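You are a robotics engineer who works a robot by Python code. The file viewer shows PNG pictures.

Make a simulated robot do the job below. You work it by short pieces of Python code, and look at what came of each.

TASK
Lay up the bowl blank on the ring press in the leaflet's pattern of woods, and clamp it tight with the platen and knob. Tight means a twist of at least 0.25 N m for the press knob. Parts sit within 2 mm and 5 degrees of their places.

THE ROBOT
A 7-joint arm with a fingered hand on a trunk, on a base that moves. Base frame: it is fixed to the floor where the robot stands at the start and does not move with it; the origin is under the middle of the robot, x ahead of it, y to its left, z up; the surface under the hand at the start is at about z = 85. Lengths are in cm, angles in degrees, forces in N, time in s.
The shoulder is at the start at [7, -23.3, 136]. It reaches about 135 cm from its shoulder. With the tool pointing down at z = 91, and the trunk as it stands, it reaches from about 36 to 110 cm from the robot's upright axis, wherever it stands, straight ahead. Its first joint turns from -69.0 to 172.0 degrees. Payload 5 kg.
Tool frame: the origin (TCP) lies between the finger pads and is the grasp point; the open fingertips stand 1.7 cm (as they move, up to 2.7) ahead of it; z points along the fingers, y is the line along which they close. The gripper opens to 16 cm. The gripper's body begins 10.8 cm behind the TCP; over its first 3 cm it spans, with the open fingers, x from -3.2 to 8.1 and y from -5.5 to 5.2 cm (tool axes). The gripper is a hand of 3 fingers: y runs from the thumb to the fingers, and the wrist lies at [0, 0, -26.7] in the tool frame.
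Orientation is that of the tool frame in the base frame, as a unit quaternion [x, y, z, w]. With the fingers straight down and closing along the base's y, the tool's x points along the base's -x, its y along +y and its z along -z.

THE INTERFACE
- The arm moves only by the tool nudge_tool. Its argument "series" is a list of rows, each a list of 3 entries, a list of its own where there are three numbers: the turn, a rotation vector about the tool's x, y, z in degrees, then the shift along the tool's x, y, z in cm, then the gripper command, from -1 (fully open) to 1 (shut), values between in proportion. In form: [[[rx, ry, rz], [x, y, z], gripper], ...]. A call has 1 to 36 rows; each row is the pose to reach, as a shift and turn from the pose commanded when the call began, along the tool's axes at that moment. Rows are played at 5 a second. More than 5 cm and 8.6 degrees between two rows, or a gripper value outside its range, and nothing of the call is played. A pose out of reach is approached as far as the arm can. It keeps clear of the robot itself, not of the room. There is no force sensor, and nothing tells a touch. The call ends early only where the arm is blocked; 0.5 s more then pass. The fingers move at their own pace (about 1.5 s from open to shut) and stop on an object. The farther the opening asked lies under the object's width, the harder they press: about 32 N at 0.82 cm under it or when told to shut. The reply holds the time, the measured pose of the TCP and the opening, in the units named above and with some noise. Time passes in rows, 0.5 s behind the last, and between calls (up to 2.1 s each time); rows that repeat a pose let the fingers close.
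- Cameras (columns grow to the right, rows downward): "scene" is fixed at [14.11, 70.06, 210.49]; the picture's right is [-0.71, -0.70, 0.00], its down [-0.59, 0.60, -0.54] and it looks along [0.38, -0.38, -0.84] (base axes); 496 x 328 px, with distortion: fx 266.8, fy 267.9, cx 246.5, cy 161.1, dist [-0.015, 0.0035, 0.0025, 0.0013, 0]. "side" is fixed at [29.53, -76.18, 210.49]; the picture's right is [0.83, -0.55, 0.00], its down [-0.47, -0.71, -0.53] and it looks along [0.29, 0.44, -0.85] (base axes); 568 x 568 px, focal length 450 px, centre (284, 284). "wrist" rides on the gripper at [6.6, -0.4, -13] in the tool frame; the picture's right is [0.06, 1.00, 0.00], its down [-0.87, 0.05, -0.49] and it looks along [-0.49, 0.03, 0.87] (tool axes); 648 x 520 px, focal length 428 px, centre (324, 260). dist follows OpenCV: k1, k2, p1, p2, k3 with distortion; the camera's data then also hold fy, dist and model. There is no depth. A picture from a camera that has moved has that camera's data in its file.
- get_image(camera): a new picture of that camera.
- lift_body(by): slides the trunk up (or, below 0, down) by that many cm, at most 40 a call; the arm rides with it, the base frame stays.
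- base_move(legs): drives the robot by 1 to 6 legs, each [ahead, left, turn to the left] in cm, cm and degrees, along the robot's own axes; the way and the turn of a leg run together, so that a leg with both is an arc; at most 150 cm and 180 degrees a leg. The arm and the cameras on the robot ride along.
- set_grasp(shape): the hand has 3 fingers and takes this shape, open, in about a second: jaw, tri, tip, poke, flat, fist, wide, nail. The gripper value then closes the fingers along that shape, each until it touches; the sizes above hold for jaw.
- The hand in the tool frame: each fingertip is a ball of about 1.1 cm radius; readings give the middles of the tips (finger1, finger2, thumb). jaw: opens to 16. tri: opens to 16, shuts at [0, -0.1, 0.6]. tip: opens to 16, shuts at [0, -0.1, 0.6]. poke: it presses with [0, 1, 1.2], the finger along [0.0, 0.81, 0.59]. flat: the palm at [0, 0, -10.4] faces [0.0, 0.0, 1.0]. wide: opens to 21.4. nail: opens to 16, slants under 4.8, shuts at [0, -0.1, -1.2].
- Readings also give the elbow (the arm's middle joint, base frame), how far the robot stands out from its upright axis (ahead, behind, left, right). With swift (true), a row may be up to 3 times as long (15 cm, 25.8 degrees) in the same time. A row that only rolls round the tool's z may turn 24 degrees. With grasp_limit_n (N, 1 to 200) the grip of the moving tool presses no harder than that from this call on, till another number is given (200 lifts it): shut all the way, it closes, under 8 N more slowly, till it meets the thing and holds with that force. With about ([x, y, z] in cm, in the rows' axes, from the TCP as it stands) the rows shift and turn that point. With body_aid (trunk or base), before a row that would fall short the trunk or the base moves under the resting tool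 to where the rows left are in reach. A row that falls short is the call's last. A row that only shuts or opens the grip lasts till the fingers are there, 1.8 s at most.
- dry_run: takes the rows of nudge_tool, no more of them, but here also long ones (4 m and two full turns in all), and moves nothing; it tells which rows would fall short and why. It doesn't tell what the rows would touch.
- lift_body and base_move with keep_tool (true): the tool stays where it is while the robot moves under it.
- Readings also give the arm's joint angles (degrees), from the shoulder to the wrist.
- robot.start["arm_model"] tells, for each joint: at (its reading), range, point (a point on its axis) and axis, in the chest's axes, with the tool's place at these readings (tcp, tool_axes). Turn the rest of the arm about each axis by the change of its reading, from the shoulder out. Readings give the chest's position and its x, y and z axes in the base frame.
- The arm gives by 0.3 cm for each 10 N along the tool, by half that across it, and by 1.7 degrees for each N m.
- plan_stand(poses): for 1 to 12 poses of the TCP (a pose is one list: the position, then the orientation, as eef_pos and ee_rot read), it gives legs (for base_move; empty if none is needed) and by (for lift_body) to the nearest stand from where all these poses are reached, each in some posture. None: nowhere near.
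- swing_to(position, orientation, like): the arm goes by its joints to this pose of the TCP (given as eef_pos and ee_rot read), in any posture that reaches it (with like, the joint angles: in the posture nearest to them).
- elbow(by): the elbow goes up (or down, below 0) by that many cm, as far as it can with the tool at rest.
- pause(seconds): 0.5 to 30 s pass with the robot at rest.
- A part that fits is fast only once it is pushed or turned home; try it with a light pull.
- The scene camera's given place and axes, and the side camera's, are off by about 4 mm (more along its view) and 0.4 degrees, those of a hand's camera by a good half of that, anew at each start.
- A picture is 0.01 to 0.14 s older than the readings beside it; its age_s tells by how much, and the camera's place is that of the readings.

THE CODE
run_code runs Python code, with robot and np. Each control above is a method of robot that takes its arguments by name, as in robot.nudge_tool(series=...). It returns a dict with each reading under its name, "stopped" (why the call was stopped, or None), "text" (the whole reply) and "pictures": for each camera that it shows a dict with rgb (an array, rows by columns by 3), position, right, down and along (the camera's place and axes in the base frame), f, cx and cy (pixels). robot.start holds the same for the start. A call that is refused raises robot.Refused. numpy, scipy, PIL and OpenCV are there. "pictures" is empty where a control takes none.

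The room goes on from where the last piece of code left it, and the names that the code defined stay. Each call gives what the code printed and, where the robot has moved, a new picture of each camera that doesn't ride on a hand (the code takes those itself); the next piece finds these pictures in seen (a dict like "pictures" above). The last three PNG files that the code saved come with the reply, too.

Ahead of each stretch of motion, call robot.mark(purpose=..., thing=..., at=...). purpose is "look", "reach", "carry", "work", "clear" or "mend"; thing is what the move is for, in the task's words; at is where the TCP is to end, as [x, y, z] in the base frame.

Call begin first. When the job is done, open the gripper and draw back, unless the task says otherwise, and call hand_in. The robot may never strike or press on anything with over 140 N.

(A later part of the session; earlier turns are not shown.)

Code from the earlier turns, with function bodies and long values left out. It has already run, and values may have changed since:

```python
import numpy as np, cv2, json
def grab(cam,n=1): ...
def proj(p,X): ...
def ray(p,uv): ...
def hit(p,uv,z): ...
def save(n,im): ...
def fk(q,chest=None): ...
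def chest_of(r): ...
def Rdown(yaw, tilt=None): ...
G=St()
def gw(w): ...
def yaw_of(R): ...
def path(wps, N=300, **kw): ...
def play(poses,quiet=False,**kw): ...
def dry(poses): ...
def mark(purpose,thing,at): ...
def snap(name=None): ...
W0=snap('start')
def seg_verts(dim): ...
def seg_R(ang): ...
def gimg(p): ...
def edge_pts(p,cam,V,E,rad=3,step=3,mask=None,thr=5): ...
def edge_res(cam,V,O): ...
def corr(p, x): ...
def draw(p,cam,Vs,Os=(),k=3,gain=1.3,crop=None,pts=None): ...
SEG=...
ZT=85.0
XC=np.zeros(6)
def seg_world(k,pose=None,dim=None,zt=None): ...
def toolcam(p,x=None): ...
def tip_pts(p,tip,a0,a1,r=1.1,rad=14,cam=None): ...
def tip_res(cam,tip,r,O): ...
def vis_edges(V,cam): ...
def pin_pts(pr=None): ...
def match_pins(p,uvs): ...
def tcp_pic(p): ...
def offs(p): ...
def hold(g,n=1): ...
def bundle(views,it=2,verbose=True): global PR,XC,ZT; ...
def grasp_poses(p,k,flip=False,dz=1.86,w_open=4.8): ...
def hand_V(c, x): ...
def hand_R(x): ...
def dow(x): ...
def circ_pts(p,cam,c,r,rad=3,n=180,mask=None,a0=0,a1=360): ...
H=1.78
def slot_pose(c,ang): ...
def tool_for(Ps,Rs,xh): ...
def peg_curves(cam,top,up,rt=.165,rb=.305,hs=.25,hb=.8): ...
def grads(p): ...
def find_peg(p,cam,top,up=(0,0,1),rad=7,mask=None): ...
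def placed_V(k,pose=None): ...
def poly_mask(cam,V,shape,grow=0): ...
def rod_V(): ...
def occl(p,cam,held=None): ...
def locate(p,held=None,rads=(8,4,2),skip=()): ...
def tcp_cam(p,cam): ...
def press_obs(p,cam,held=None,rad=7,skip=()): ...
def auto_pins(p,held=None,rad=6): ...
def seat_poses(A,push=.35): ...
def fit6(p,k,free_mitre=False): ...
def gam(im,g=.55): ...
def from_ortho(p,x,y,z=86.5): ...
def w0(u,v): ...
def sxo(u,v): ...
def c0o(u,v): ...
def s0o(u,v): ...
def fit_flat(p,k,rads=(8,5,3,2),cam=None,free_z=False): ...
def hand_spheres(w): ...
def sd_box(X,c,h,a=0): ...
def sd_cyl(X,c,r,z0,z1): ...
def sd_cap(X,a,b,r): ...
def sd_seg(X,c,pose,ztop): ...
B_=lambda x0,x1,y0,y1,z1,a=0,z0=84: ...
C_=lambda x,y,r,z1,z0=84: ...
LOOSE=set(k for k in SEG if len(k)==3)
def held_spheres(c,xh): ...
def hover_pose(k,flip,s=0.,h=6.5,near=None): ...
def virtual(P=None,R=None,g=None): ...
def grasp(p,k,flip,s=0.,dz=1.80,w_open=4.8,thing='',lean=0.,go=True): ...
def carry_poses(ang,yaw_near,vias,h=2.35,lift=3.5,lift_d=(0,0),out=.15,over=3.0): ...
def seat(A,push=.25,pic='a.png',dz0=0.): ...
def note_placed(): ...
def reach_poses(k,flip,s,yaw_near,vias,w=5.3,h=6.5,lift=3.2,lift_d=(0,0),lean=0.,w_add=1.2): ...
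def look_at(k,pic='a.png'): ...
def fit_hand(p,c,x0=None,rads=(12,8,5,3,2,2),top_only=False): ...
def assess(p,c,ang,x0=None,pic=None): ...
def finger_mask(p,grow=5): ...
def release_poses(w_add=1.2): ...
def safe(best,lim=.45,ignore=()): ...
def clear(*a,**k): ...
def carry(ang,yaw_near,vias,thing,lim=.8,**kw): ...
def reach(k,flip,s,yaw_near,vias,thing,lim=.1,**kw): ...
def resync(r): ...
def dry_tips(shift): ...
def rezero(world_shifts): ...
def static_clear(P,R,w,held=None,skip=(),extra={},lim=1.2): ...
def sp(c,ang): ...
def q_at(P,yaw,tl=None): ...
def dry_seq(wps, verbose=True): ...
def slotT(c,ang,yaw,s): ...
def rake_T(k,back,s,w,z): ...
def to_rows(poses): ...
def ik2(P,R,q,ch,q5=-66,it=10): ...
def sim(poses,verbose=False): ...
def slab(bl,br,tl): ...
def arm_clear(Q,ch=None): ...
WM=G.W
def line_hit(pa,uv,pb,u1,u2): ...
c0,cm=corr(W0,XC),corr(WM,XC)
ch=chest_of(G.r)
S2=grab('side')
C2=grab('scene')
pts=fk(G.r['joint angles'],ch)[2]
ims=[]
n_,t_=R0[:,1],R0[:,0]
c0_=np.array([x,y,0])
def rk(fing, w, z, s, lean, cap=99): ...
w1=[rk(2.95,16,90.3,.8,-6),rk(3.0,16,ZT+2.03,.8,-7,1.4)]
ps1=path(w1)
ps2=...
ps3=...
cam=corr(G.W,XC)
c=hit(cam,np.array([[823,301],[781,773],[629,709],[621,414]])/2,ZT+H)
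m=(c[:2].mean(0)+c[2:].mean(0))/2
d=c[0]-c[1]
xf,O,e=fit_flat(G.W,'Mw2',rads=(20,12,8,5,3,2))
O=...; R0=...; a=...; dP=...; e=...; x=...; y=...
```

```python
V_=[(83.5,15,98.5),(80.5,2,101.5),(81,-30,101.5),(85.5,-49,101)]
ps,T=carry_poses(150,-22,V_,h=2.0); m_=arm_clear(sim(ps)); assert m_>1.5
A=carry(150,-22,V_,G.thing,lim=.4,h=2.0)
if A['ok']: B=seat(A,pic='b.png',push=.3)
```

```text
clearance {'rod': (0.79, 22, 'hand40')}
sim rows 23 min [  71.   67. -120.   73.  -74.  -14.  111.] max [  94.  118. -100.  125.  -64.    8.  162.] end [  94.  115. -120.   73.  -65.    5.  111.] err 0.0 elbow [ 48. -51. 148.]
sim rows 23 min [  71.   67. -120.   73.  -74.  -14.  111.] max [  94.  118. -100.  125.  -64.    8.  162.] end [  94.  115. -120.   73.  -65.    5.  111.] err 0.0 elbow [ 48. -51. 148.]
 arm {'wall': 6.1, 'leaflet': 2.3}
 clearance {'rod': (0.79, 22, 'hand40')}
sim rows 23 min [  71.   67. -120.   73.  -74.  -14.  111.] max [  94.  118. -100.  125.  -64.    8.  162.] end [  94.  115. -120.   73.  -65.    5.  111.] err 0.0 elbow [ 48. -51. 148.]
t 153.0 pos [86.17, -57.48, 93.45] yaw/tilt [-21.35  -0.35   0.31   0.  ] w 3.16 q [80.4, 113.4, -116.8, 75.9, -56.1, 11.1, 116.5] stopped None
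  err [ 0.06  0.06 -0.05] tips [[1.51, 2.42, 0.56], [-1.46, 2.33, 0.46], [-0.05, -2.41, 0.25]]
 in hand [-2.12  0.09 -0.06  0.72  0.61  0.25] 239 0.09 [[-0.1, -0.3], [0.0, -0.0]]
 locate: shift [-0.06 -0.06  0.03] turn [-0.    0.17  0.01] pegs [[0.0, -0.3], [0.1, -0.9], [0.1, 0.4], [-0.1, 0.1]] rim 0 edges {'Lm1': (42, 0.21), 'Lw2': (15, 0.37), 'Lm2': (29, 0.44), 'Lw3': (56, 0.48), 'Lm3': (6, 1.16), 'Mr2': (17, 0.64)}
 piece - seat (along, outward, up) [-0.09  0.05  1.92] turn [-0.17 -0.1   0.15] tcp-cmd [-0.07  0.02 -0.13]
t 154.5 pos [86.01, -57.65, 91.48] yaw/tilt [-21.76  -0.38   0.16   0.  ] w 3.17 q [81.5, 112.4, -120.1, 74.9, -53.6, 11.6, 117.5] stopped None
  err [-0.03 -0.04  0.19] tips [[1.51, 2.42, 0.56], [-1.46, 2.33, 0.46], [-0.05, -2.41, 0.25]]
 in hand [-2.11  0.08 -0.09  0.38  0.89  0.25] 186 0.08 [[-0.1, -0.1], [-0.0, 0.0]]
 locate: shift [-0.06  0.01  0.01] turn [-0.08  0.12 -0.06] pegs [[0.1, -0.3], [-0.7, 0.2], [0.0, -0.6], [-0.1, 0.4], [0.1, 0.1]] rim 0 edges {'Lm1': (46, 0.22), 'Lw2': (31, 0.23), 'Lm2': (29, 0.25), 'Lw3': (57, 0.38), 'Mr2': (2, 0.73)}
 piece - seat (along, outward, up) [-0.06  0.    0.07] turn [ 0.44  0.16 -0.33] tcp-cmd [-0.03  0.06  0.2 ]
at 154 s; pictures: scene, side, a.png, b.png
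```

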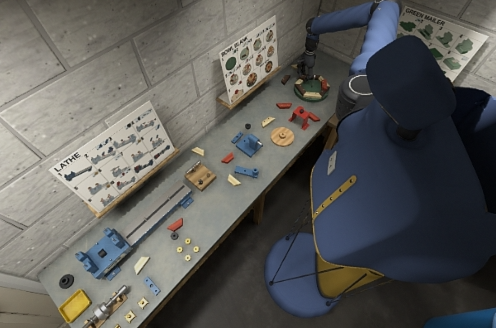

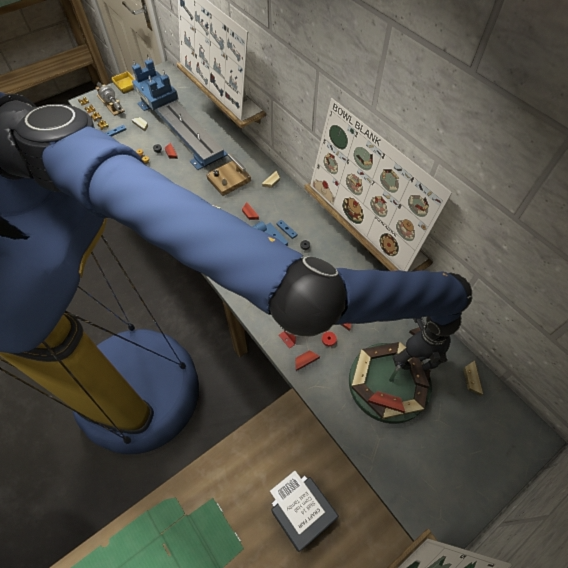

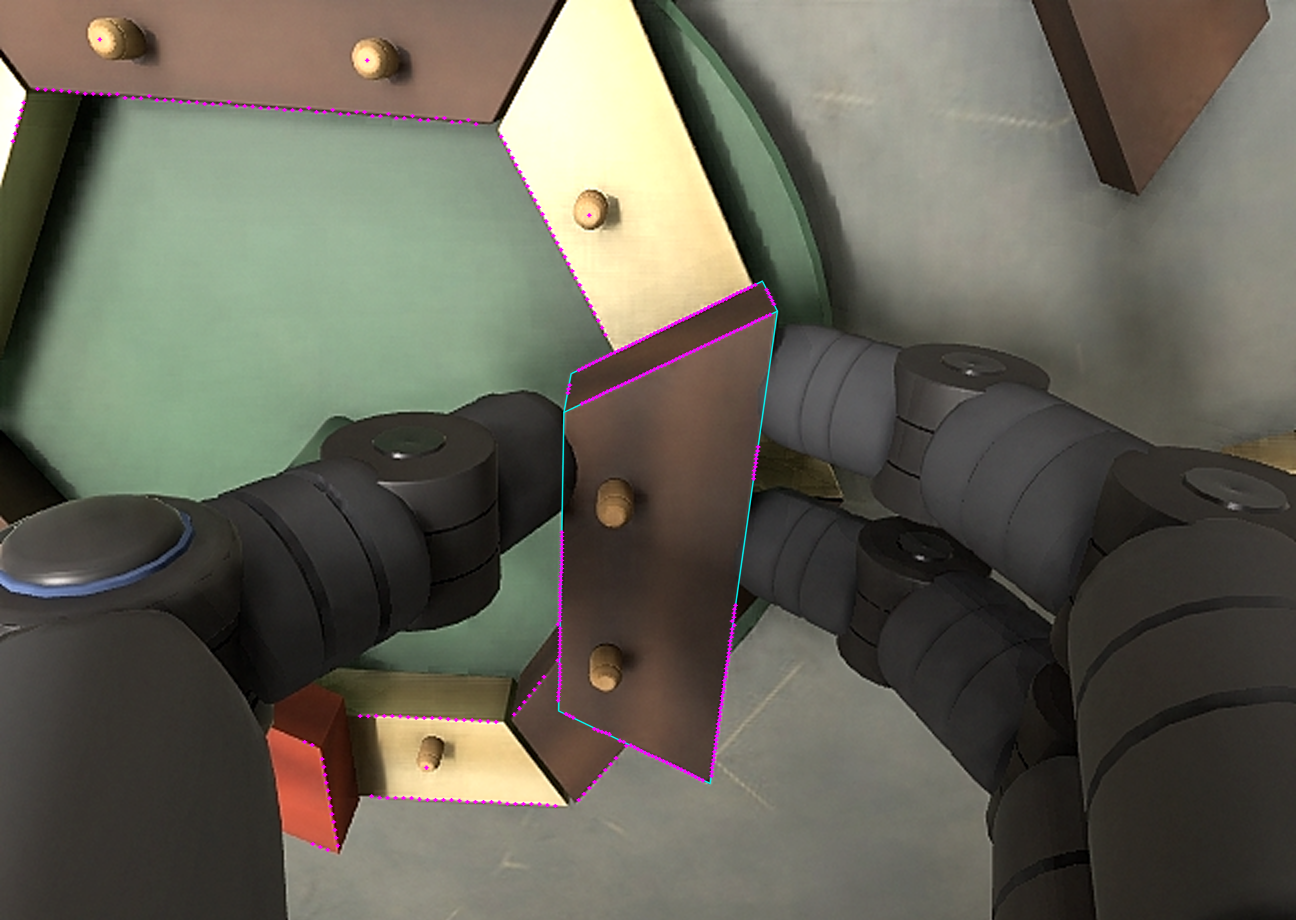

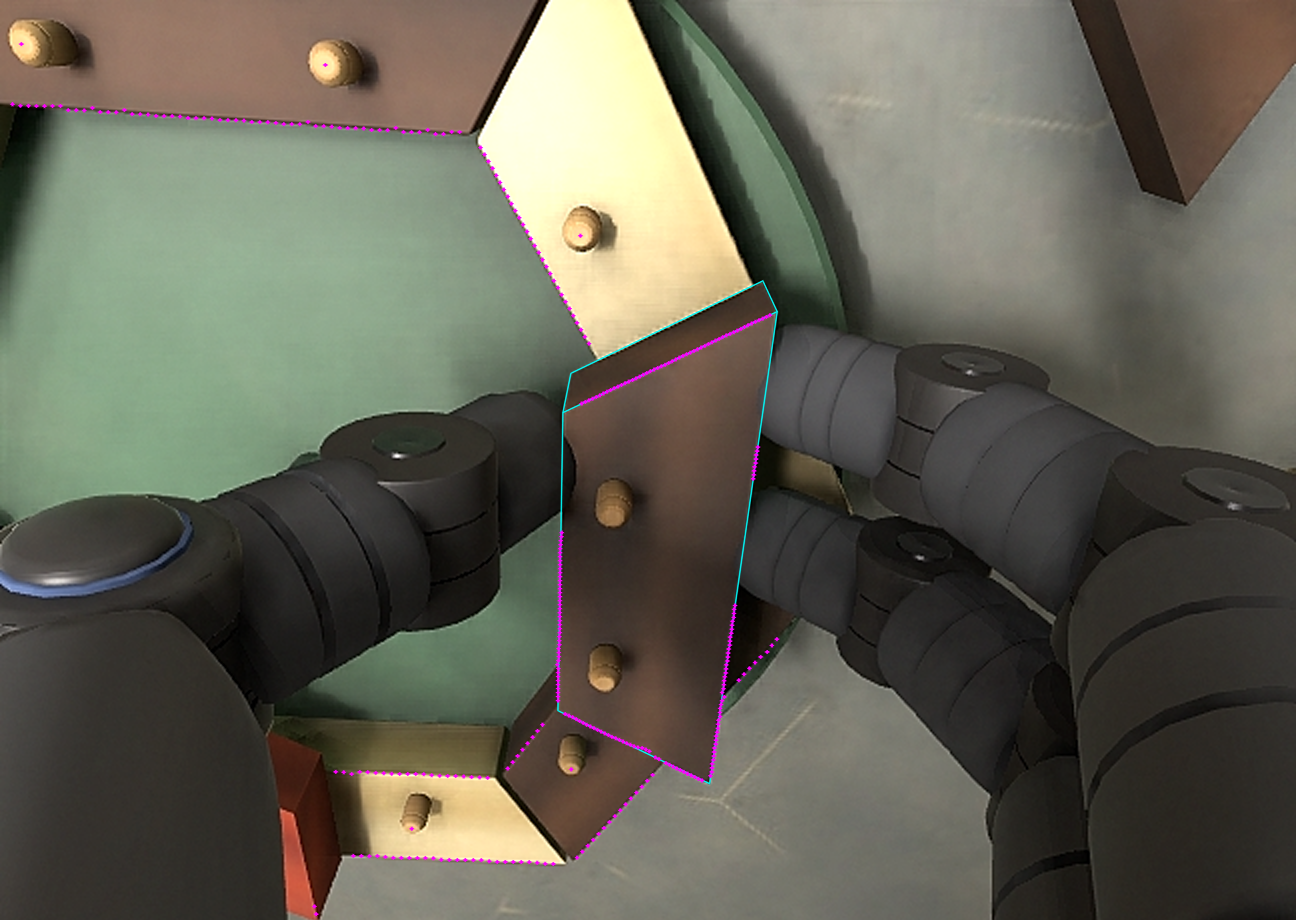

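```python
note_placed(); print(G.k,G.ang,G.P,G.yaw,G.g,G.B['err'],G.r['joint angles'])
rel,ps,T=reach_poses('Mm1',False,-2.1,-32.5,[(90.5,-61.5,99.5)],w_add=1.1,lift=4.5,lift_d=(0.3,-0.1))
print(T,[ (p[0].round(1),round(p[2],2)) for p in rel+ps])
print(G.best)
x,y,a=SEG['Mm1']; 
for s in(-2.1,2.1,0):
  for w in(4.8,5.3):
    P=np.array([x,y,ZT+1.8])+s*Rdown(a)[:,0]; print(s,w,static_clear(P,Rdown(a),w,lim=2))
Ps=slotT('M',90,-81.8,-2.1); print(Ps,static_clear(Ps,Rdown(-81.8),3.19+1.1,extra={'Mm1':sp('M',90)},lim=2))
Ps=slotT('M',90,-81.8,2.1); print(Ps,static_clear(Ps,Rdown(-81.8),3.19+1.1,extra={'Mm1':sp('M',90)},lim=2))
```

```text
Mw2 150 [ 86.04 -57.61  91.29] -21.676078564834967 0.725 [-0.06  0.    0.07] [81.5, 112.4, -120.1, 74.9, -53.6, 11.6, 117.5]
 clearance {'rod': (0.43, 0, 'hand40'), 'plate': (1.98, 0, 'hand0'), 'Lw2': (0.4, 0, 'hand15'), 'Lm2': (0.22, 0, 'hand15'), 'Mw2': (0.37, 0, 'hand0')}
sim rows 9 min [  73.   90. -147.   35.  -68.    6.  109.] max [  95.  115. -111.   74.  -27.   51.  141.] end [  73.   90. -147.   35.  -27.   51.  141.] err 0.91 elbow [ 68. -40. 147.]
 arm {'wall': 5.0}
[ 98.21 -70.69  93.42] [(array([ 86. , -57.6,  91.3]), 0.46), (array([ 86. , -57.6,  92.3]), np.float64(0.46)), (array([ 86.2, -57.7,  94.5]), np.float64(0.46)), (array([ 86.8, -58. ,  96.9]), np.float64(0.46)), (array([ 89. , -60.1,  99. ]), np.float64(0.46)), (array([ 92.2, -63.2,  99.3]), np.float64(0.46)), (array([ 95. , -66.5,  97.9]), np.float64(0.42)), (array([ 96.9, -68.9,  95.8]), np.float64(0.37)), (array([ 97.9, -70.2,  94.1]), np.float64(0.35)), (array([ 98.2, -70.7,  93.4]), np.float64(0.34))]
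{'rod': (0.43, 0, 'hand40'), 'plate': (1.98, 0, 'hand0'), 'Lw2': (0.4, 0, 'hand15'), 'Lm2': (0.22, 0, 'hand15'), 'Mw2': (0.37, 0, 'hand0')}
-2.1 4.8 {'Mm1': (0.65, 30)}
-2.1 5.3 {'Mm1': (0.9, 30)}
2.1 4.8 {'wall': (0.09, 10), 'Mm1': (0.65, 30)}
2.1 5.3 {'wall': (-0.01, 10), 'Mm1': (0.9, 30)}
0 4.8 {'wall': (1.33, 10), 'Mm1': (0.65, 30)}
0 5.3 {'wall': (1.24, 10), 'Mm1': (0.9, 30)}
[ 77.53 -64.34  91.53] {'rod': (0.39, 40), 'plate': (1.91, 0), 'Mm1': (0.39, 30), 'Lm1': (0.13, 0), 'Lw2': (0.3, 0), 'Mr2': (0.59, 30)}
[ 81.69 -63.74  91.53] {'rod': (0.39, 40), 'plate': (1.91, 0), 'Mm1': (0.39, 30), 'Lm1': (0.3, 15), 'Lw2': (0.13, 15), 'Mw2': (0.59, 30)}
at 154 s; pictures: none, as the robot has not moved
```

```python
x,y,a=SEG['Mm1']; Pg=np.array([x,y,ZT+1.8])-2.1*Rdown(a)[:,0]
full=rel+ps+[(Pg+[0,0,3],Rdown(a),.4),(Pg,Rdown(a),.4),(Pg+[0,0,4],Rdown(a),.7),(np.array([90,-70,96.]),Rdown(-50),.7),(np.array([82,-67,97.]),Rdown(-75),.7),(slotT('M',90,-81.8,-2.1)+[0,0,5],Rdown(-81.8),.7),(slotT('M',90,-81.8,-2.1),Rdown(-81.8),.7)]
dry(full)
print(G.r['text'])
```

```text
17 every row is in reach
fingertips at the last pose, as now bent (base frame): [[79.3, -66.5, 91.0], [76.4, -66.9, 91.0], [77.2, -62.0, 91.2]]
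time_s: 154.5
eef_pos: [86.01, -57.65, 91.48]
ee_rot: [0.828, 0.561, -0.003, 0.002]
gripper_width: 3.17
shape: jaw
fingertips: [[1.51, 2.42, 0.56], [-1.46, 2.33, 0.46], [-0.05, -2.41, 0.25]]
joint angles: [81.5, 112.4, -120.1, 74.9, -53.6, 11.6, 117.5]
elbow: [50.37, -48.88, 151.96]
joints allow a turn about the tool's z of: [70.0, -320.0]
trunk travel left (down, up): [-90.0, 4.0]
robot x, y, heading: [9.74, 16.72, 40.1]
stands out: [28.0, 28.0, 28.0, 113.7]
chest position: [10.73, 16.1, 150.91]
chest axes: [[0.767, 0.6417, 0.0001], [-0.6416, 0.767, 0.0069], [0.0044, -0.0053, 1.0]]
at 154 s; pictures: scene, side
```

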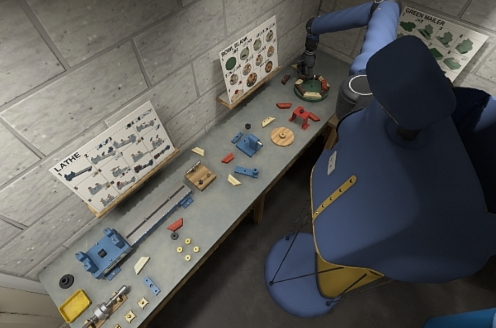

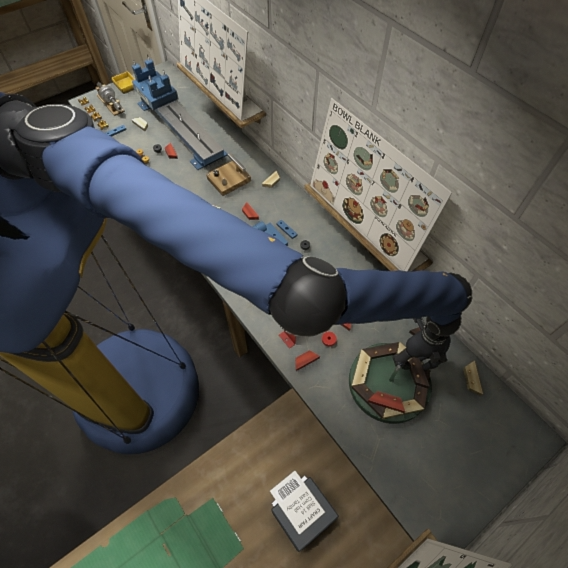

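```python
print(reach('Mm1',False,-2.1,-32.5,[(90.5,-61.5,99.5)],'maple segment of ring 2',w_add=1.1,lift=4.5,lift_d=(0.3,-0.1)))
```

```text
clearance {'rod': (0.43, 0, 'hand40'), 'plate': (1.98, 0, 'hand0'), 'Lw2': (0.4, 0, 'hand15'), 'Lm2': (0.22, 0, 'hand15'), 'Mw2': (0.37, 0, 'hand0')}
sim rows 9 min [  73.   90. -147.   35.  -68.    6.  109.] max [  95.  115. -111.   74.  -27.   51.  141.] end [  73.   90. -147.   35.  -27.   51.  141.] err 0.91 elbow [ 68. -40. 147.]
 arm {'wall': 5.0}
t 158.1 pos [98.54, -70.91, 92.93] yaw/tilt [-32.36   0.19   0.37   0.  ] w 5.24 q [72.3, 89.8, -146.8, 35.1, -25.8, 51.8, 141.7] stopped None
  err [ 0.33 -0.22 -0.49] tips [[1.48, 3.73, 0.63], [-1.51, 3.74, 0.62], [0.0, -3.72, 0.47]]
 found Mm1 [ 99.45 -69.21 -32.55] 146 0.1 was [ 99.34 -69.02 -32.53] offs (array([ 0.29, -0.22, -0.45]), array([0.06, 0.37, 0.04]))
(146, np.float64(0.10359159965857678))
at 158 s; pictures: scene, side, a.png
```

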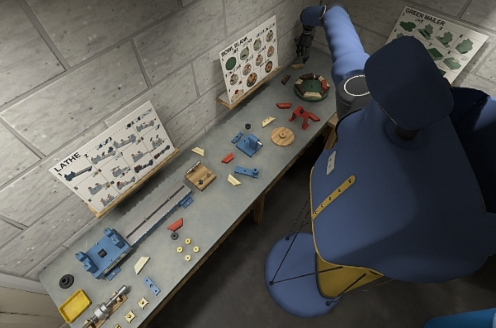

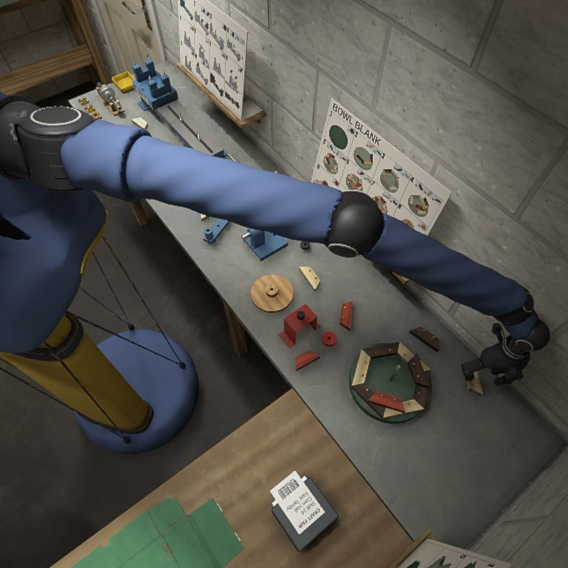

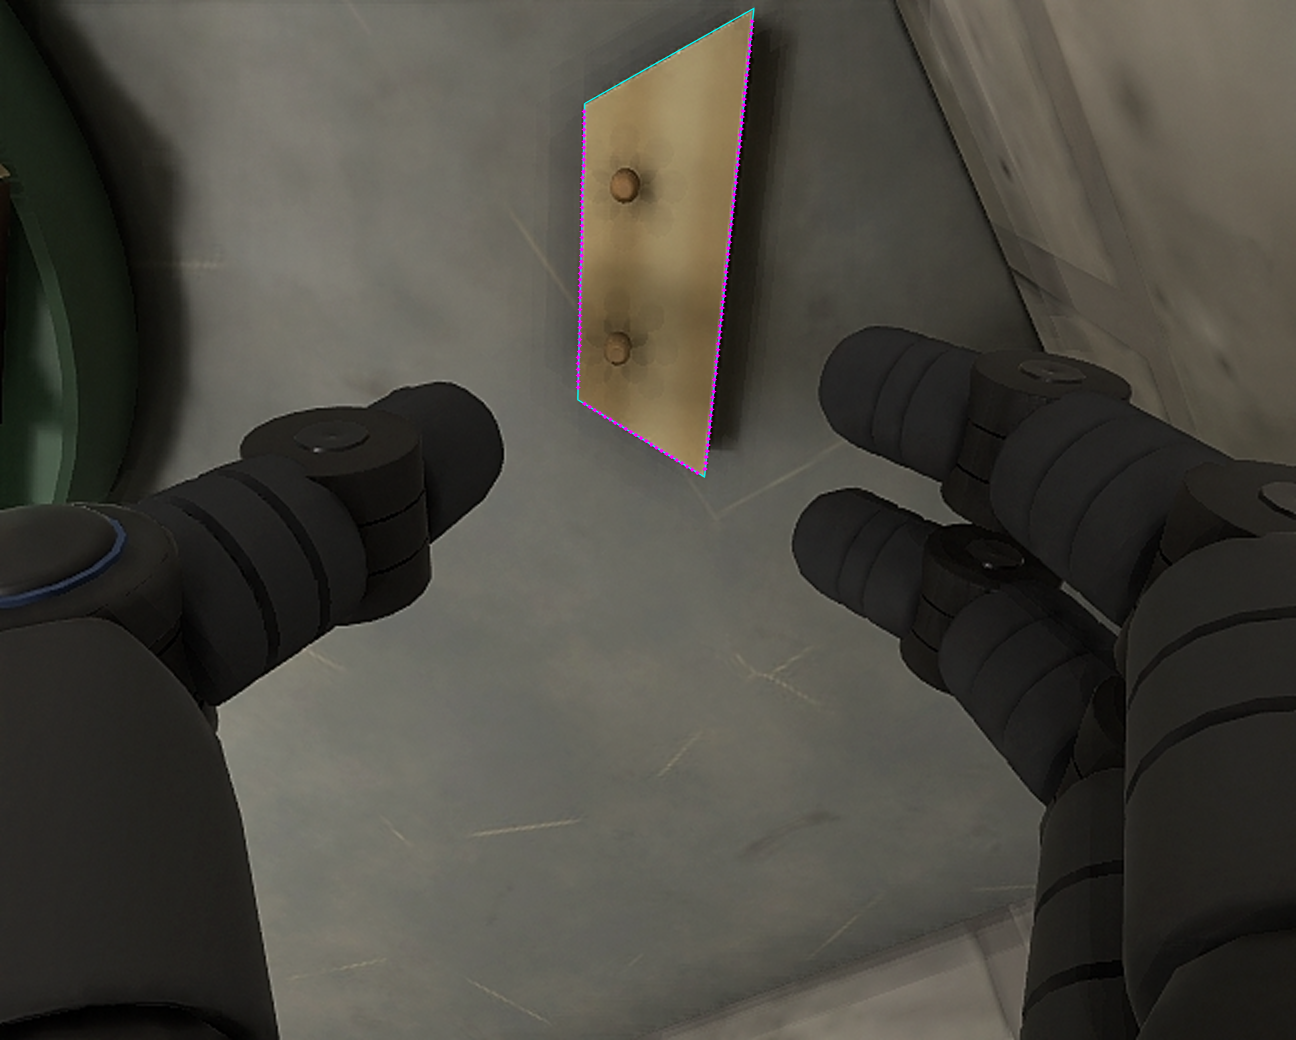

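```python
print(look_at('Mm1')); r=robot.get_image(camera='wrist'); print(r['text']); print(G.P)
```

```text
found Mm1 [ 99.45 -69.21 -32.56] 146 0.11 was [ 99.45 -69.21 -32.55] offs (array([ 0.29, -0.22, -0.45]), array([0.06, 0.37, 0.04]))
(146, np.float64(0.10826162868176703))
taken
[ 98.21 -70.69  93.42]
at 158 s; pictures: a.png
```

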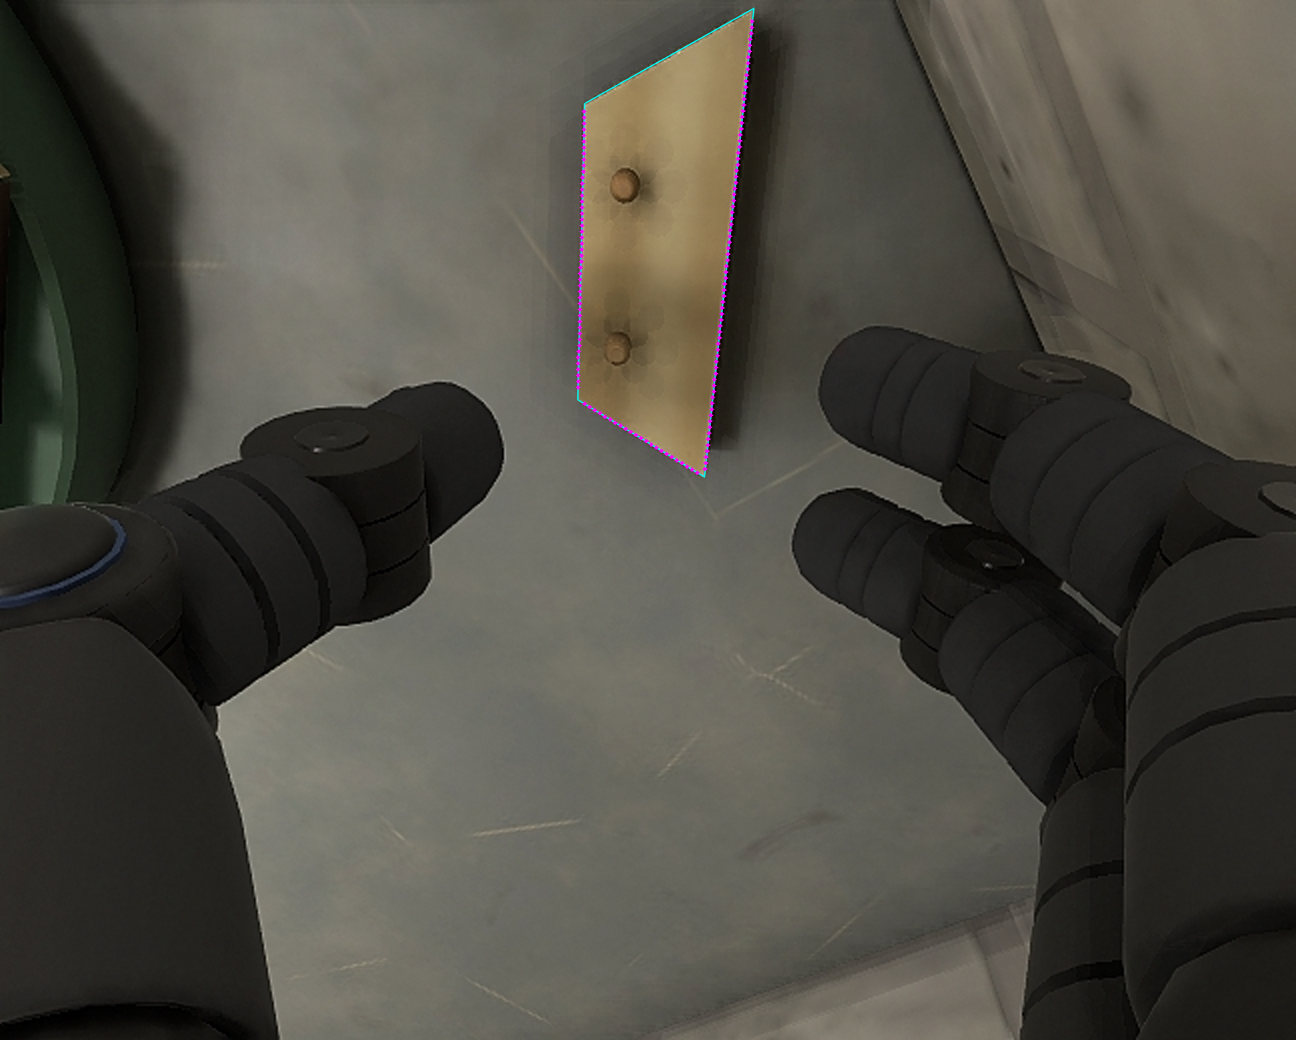

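```python
xh=grasp(G.W,'Mm1',False,-2.1,dz=1.88,thing='maple segment of ring 2')
```

```text
clearance {'Mm1': (0.36, 4, 'hand15')}
t 161.3 pos [98.27, -71.07, 87.06] yaw/tilt [-32.36   0.26   0.01   0.  ] w 2.89 q [24.8, 83.6, -119.7, 29.3, 8.6, 54.3, 172.6] stopped None
  err [ 0.18 -0.28 -0.24] tips [[1.46, 2.56, 0.57], [-1.54, 2.5, 0.6], [0.01, -2.32, 0.42]]
 in hand [ 2.29  0.15  0.09  2.02 -0.26 -0.73] 202 0.12 [[0.0, -0.0], [-0.2, -0.1]] expected [ 2.1  -0.06  0.1   0.   -0.    0.  ]
 piece in world [ 99.58 -69.13  86.88] tilt [-2.13 -0.07  0.78]
at 161 s; pictures: scene, side, a.png
```

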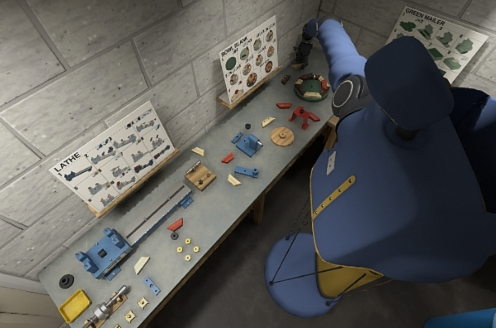

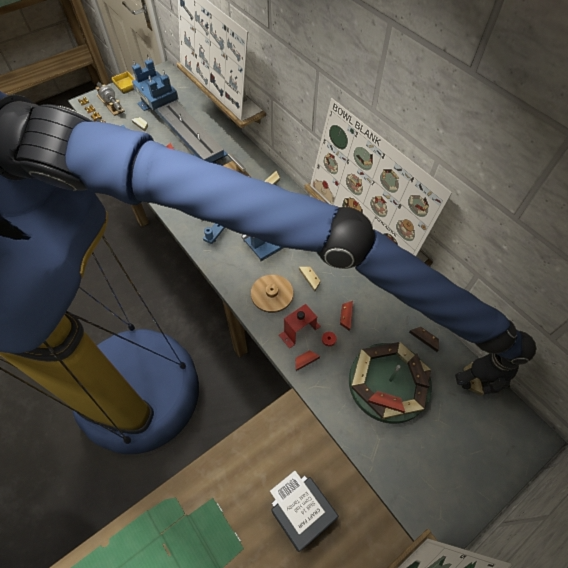

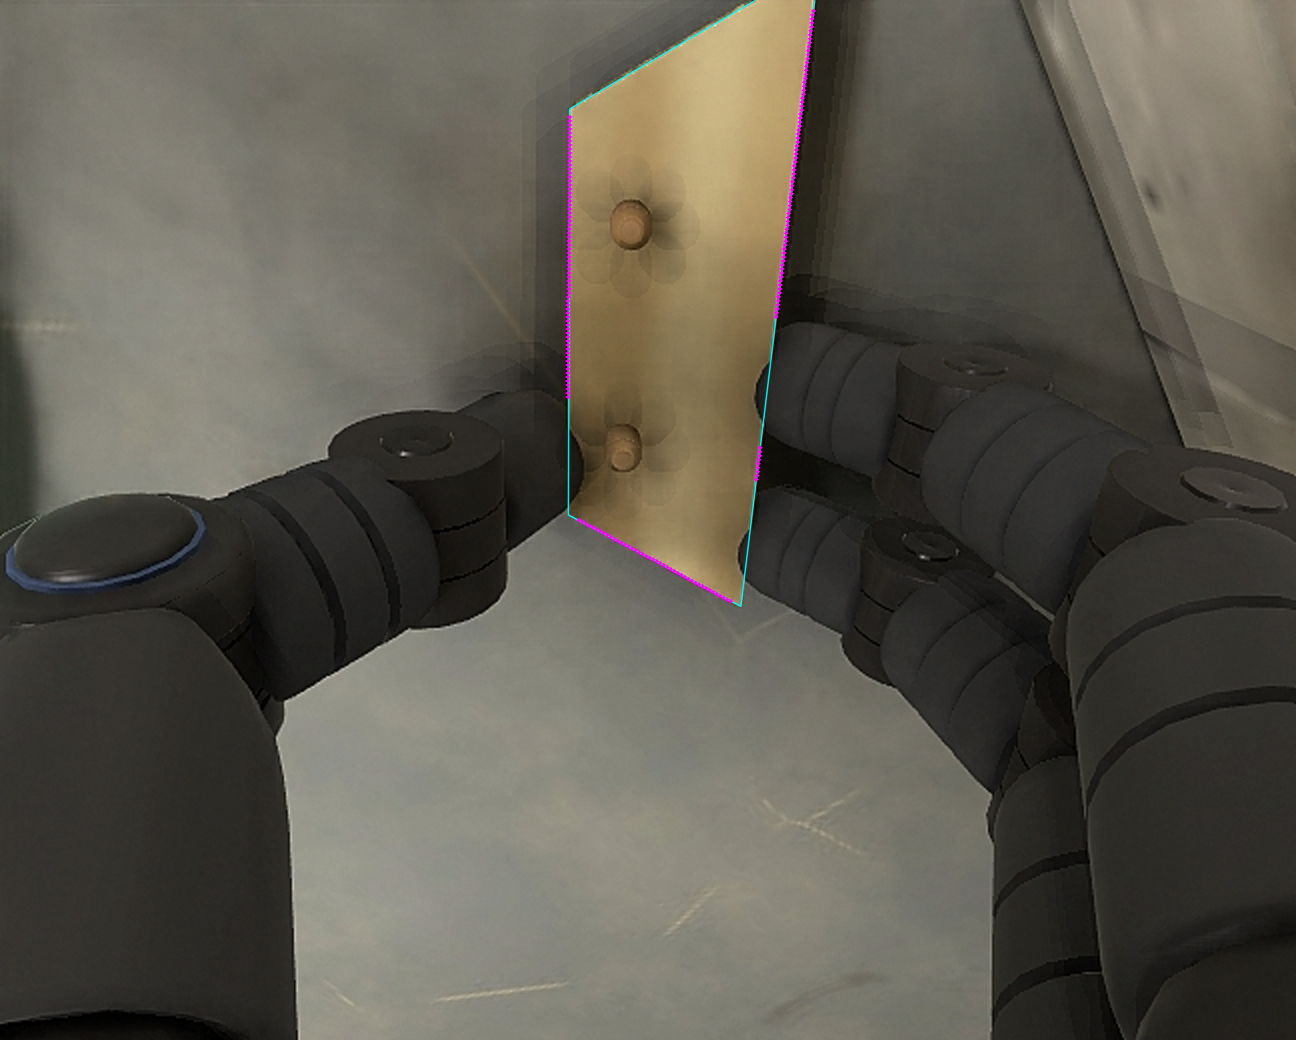

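```python
print(G.r['text'])
ps,T=carry_poses(90,-81.8,[(91,-71.5,94.5,-38),(83,-69,96.5,-65)],lift=3.5,lift_d=(-1,0.3))
print(T,[(p[0].round(1).tolist(),round(yaw_of(p[1]))) for p in ps]); dry(ps)
print(G.best)
```

```text
time_s: 161.3
eef_pos: [98.27, -71.07, 87.06]
ee_rot: [0.876, 0.482, 0.001, -0.002]
gripper_width: 2.89
shape: jaw
fingertips: [[1.46, 2.56, 0.57], [-1.54, 2.5, 0.6], [0.01, -2.32, 0.42]]
joint angles: [24.8, 83.6, -119.7, 29.3, 8.6, 54.3, 172.6]
elbow: [67.44, -37.45, 141.04]
joints allow a turn about the tool's z of: [40.0, -360.0]
trunk travel left (down, up): [-90.0, 4.0]
robot x, y, heading: [9.74, 16.72, 40.1]
stands out: [28.0, 28.0, 28.0, 132.0]
chest position: [11.05, 16.06, 150.76]
chest axes: [[0.767, 0.6417, -0.0009], [-0.6417, 0.7669, 0.0081], [0.0059, -0.0057, 1.0]]
 clearance {'rod': (0.77, 11, 'hand40'), 'Mr2': (0.75, 11, 'piece'), 'Mw2': (0.75, 11, 'piece')}
sim rows 12 min [  -9.   85. -125.   31.  -67.    2.  127.] max [ 93. 125. -68.  77. -19.  51. 166.] end [  93.  125. -116.   76.  -66.    2.  165.] err 0.01 elbow [ 39. -53. 147.]
[ 77.34 -64.23  94.02] [([97.9, -70.7, 88.4], -33), ([97.2, -70.5, 90.6], -33), ([95.0, -70.9, 92.7], -34), ([90.9, -71.5, 94.5], -38), ([87.9, -71.0, 95.5], -46), ([85.8, -70.3, 96.0], -54), ([83.7, -69.3, 96.4], -63), ([81.2, -67.9, 96.7], -71), ([78.8, -66.0, 96.9], -78), ([77.4, -64.5, 96.9], -83), ([77.3, -64.3, 95.0], -83), ([77.3, -64.2, 94.0], -83)]
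12 every row is in reach
fingertips at the last pose, as now bent (base frame): [[79.1, -66.6, 93.5], [76.1, -66.9, 93.4], [77.0, -62.0, 93.5]]
{'rod': (0.77, 11, 'hand40'), 'Mr2': (0.75, 11, 'piece'), 'Mw2': (0.75, 11, 'piece')}
at 161 s; pictures: scene, side
```

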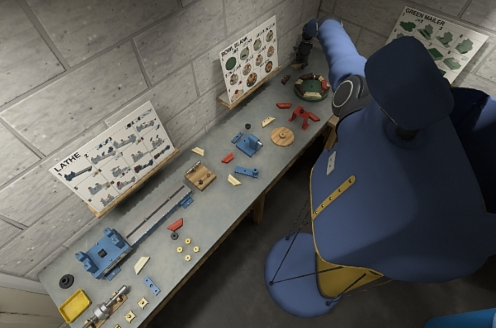

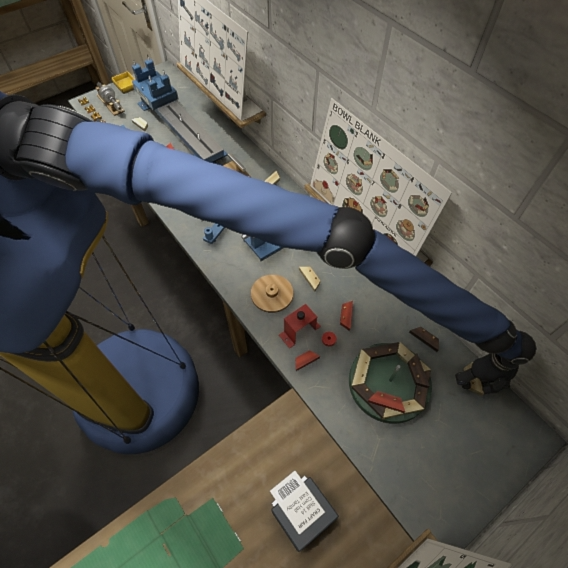

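```python
A=carry(90,-81.8,[(91,-71.5,94.5,-38),(83,-69,96.5,-65)],'maple segment of ring 2',lim=.6,lift=3.5,lift_d=(-1,0.3)); print(A['ok'])
```

```text
clearance {'rod': (0.77, 11, 'hand40'), 'Mr2': (0.75, 11, 'piece'), 'Mw2': (0.75, 11, 'piece')}
sim rows 12 min [  -9.   85. -125.   31.  -67.    2.  127.] max [ 93. 125. -68.  77. -19.  51. 166.] end [  93.  125. -116.   76.  -66.    2.  165.] err 0.01 elbow [ 39. -53. 147.]
t 164.8 pos [77.26, -64.25, 94.11] yaw/tilt [-82.32  -1.22  -0.66  -0.  ] w 2.84 q [78.7, 121.7, -117.6, 78.7, -53.2, 11.0, 172.1] stopped None
  err [-0.08 -0.02  0.09] tips [[1.55, 2.4, 0.5], [-1.54, 2.5, 0.6], [0.01, -2.32, 0.42]]
 in hand [ 2.28  0.16  0.12  1.82 -0.42 -0.69] 202 0.1 [[-0.0, -0.0], [-0.1, -0.0]]
 locate: shift [-0.01  0.17 -0.07] turn [ 0.06  0.11 -0.13] pegs [] rim 0 edges {'Lw1': (12, 0.33), 'Lm1': (14, 0.34), 'Lw2': (18, 0.41), 'Lm3': (1, 0.13), 'Mr2': (47, 0.2), 'Mw2': (17, 0.31)}
 piece - seat (along, outward, up) [-0.08 -0.07  2.28] turn [ 0.36 -0.06 -0.03] tcp-cmd [ 0.06  0.14 -0.11]
True
at 165 s; pictures: scene, side, a.png
```

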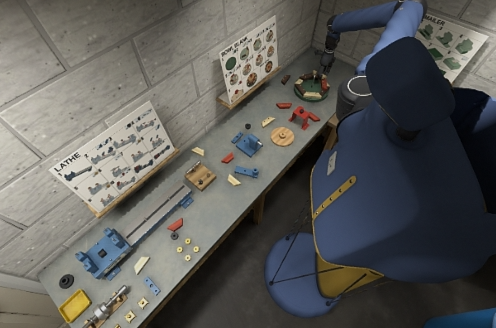

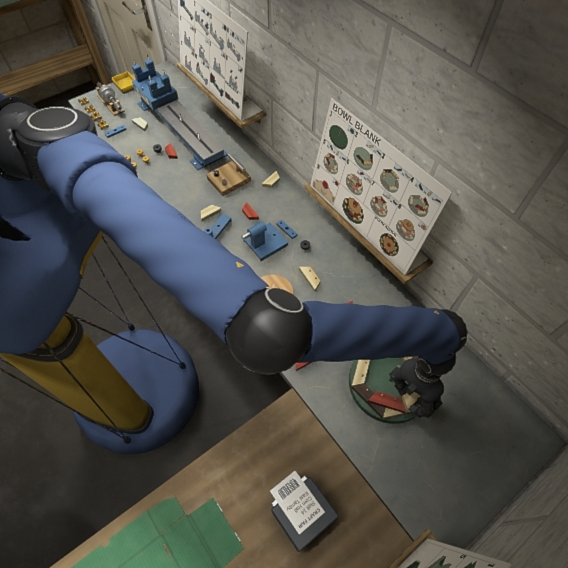

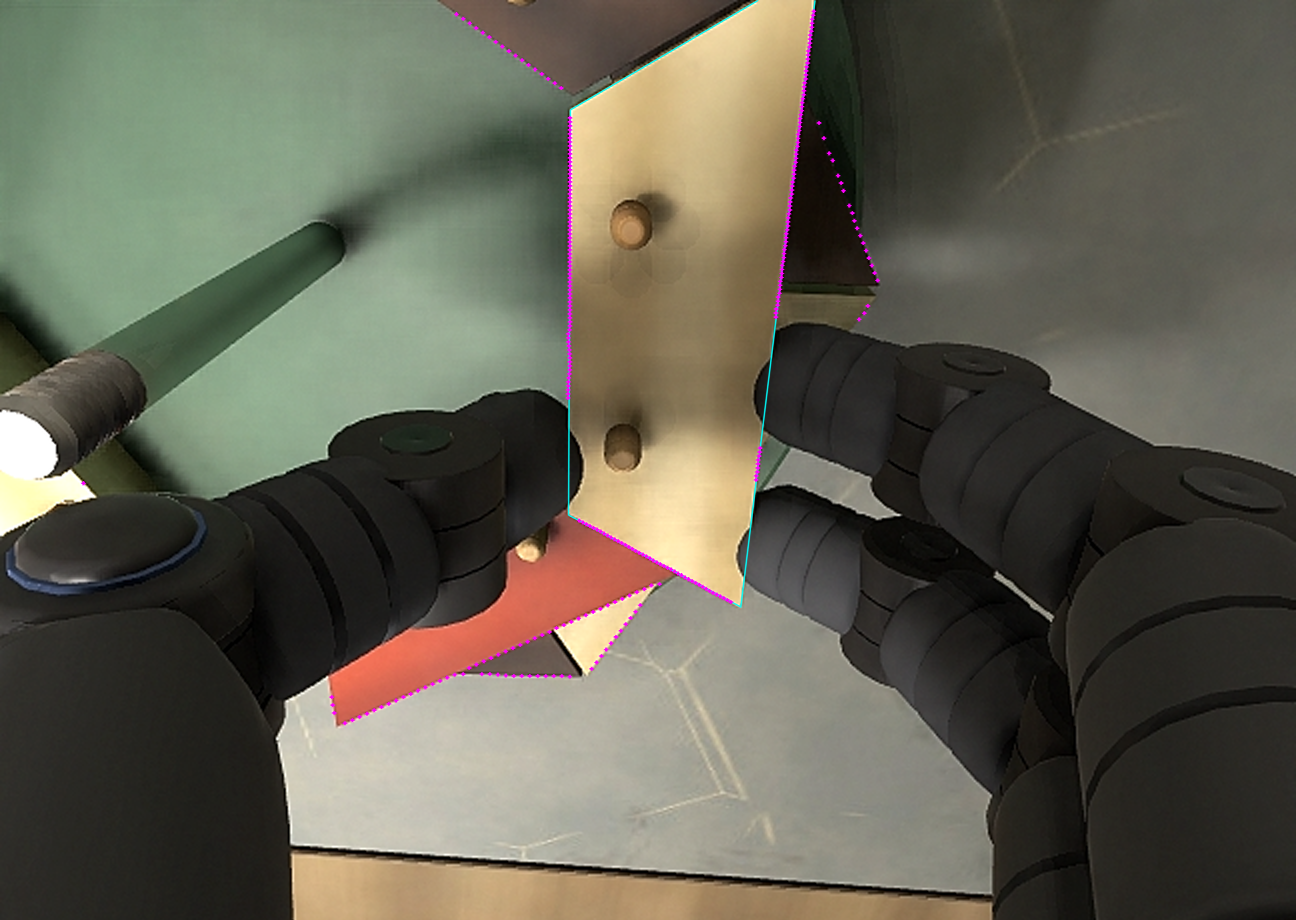

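```python
seat(A,pic='b.png',push=.3); print(G.r['joint angles'])
```

```text
t 166.4 pos [77.12, -64.37, 91.69] yaw/tilt [-82.32  -0.78  -0.4   -0.  ] w 2.88 q [85.4, 121.2, -122.0, 75.6, -54.7, 9.5, 169.5] stopped None
  err [-0.15 -0.05  0.25] tips [[1.55, 2.4, 0.5], [-1.54, 2.5, 0.6], [0.03, -2.34, 0.38]]
 in hand [ 2.28  0.14  0.04  1.54  0.05 -0.78] 201 0.06 [[-0.1, 0.0], [-0.0, -0.2]]
 locate: shift [ 0.06 -0.02 -0.06] turn [-0.07 -0.01  0.05] pegs [] rim 0 edges {'Lw1': (13, 0.42), 'Lm1': (15, 0.31), 'Lw2': (30, 0.18), 'Mr2': (57, 0.21), 'Mw2': (19, 0.17)}
 piece - seat (along, outward, up) [ 0.   -0.06  0.12] turn [0.2  0.15 0.24] tcp-cmd [0.05 0.17 0.25]
[85.4, 121.2, -122.0, 75.6, -54.7, 9.5, 169.5]
at 166 s; pictures: scene, side, b.png
```

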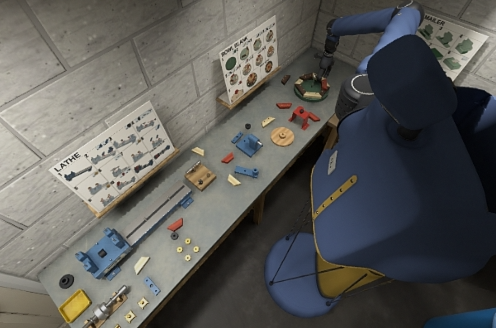

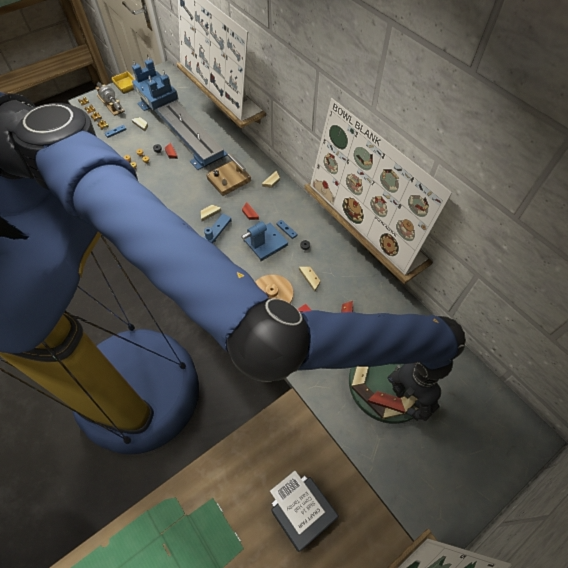

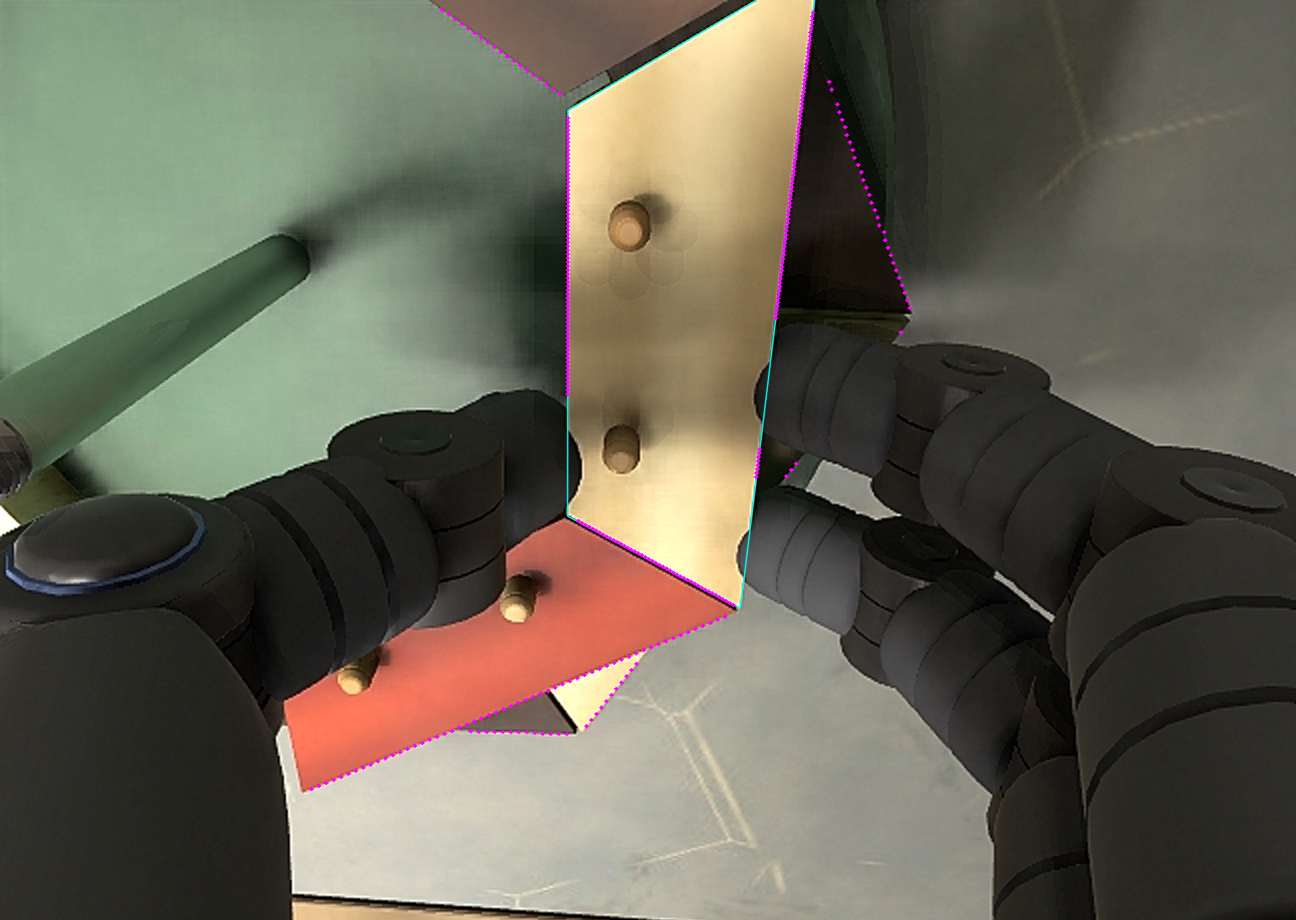

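```python
note_placed()
rel,ps,T=reach_poses('Mr1',False,2.1,-42,[(79.5,-62.5,101.3),(82.5,-50,101.3),(83.3,-38,97)],w_add=1.1,lift=5,lift_d=(0,-0.2))
print(T,[(p[0].round(1).tolist(),round(yaw_of(p[1]))) for p in ps]); print(G.best); dry(rel+ps)
x,y,a=SEG['Mr1']
for s in(-2.1,2.1):
    P=np.array([x,y,ZT+1.8])+s*Rdown(a)[:,0]; print(s,static_clear(P,Rdown(a),5.0,lim=3))
```

```text
clearance {'rod': (0.56, 0, 'hand40'), 'Lm1': (0.58, 0, 'hand0'), 'Lw2': (0.84, 0, 'hand0'), 'Mr2': (0.41, 0, 'hand30'), 'Mm1': (0.36, 0, 'hand15')}
sim rows 13 min [  80.  114. -120.   74.  -67.   -8.  161.] max [  93.  125. -105.  104.  -62.    6.  165.] end [  93.  114. -119.  104.  -65.   -8.  161.] err 0.0 elbow [ 50. -51. 148.]
 arm {'leaflet': 9.1}
[ 83.11 -31.94  93.42] [([77.3, -64.4, 92.6], -83), ([77.3, -64.5, 94.8], -83), ([77.3, -64.5, 97.3], -82), ([78.6, -63.5, 100.4], -79), ([80.6, -59.8, 101.3], -73), ([81.7, -55.4, 101.3], -68), ([82.4, -50.9, 101.3], -64), ([82.9, -46.4, 100.7], -59), ([83.2, -42.2, 99.0], -54), ([83.3, -38.1, 97.0], -50), ([83.2, -34.7, 95.2], -45), ([83.2, -32.7, 93.9], -43), ([83.1, -31.9, 93.4], -42)]
{'rod': (0.56, 0, 'hand40'), 'Lm1': (0.58, 0, 'hand0'), 'Lw2': (0.84, 0, 'hand0'), 'Mr2': (0.41, 0, 'hand30'), 'Mm1': (0.36, 0, 'hand15')}
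15 every row is in reach
fingertips at the last pose, as now bent (base frame): [[85.9, -32.5, 92.8], [83.9, -34.8, 92.8], [81.3, -30.4, 93.0]]
-2.1 {'guard': (2.91, 40), 'redknob': (2.77, 33), 'Mr1': (0.75, 30)}
2.1 {'Mr1': (0.75, 30)}
at 166 s; pictures: scene, side
```

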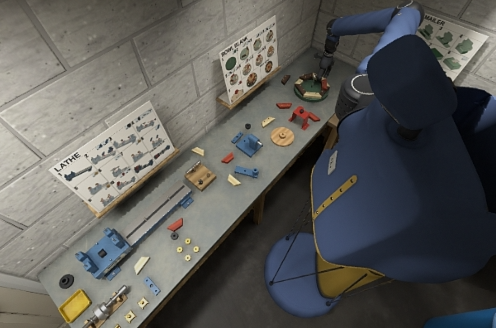

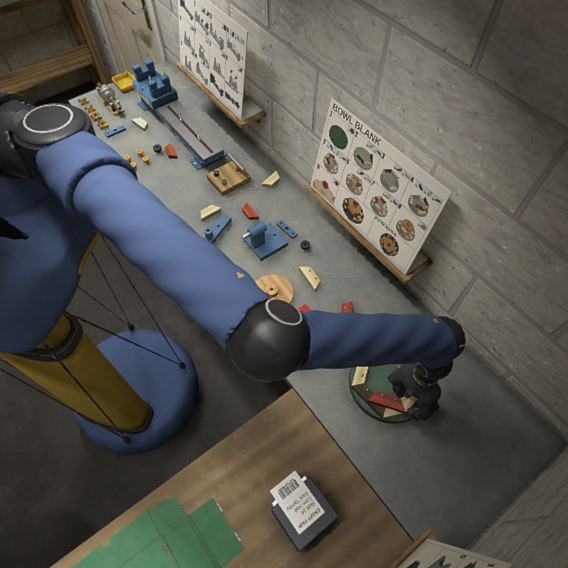

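```python
print(reach('Mr1',False,2.1,-42,[(79.5,-62.8,101.5),(82.8,-50,101.3),(83.3,-38,97)],'red segment of ring 2',w_add=1.1,lift=5,lift_d=(0,-0.2)))
```

```text
clearance {'rod': (0.56, 0, 'hand40'), 'Lm1': (0.58, 0, 'hand0'), 'Lw2': (0.84, 0, 'hand0'), 'Mr2': (0.41, 0, 'hand30'), 'Mm1': (0.36, 0, 'hand15')}
sim rows 13 min [  80.  114. -120.   74.  -67.   -8.  161.] max [  93.  125. -105.  104.  -62.    7.  165.] end [  93.  114. -119.  104.  -65.   -8.  161.] err 0.0 elbow [ 50. -51. 148.]
 arm {'leaflet': 9.1}
t 171.1 pos [83.11, -32.02, 93.28] yaw/tilt [-41.84   0.05  -0.1    0.  ] w 5.19 q [76.0, 111.6, -110.5, 105.6, -56.0, -4.0, 163.7] stopped None
  err [ 0.   -0.08 -0.14] tips [[1.49, 3.6, 0.68], [-1.47, 3.67, 0.62], [0.0, -3.87, 0.51]]
 found Mr1 [ 81.58 -32.97 -42.33] 169 0.11 was [ 81.7 -33.6 -42. ] offs (array([-0.08, -0.04, -0.01]), array([-0.1 , -0.12,  0.11]))
(169, np.float64(0.11220585130692129))
at 171 s; pictures: scene, side, a.png
```

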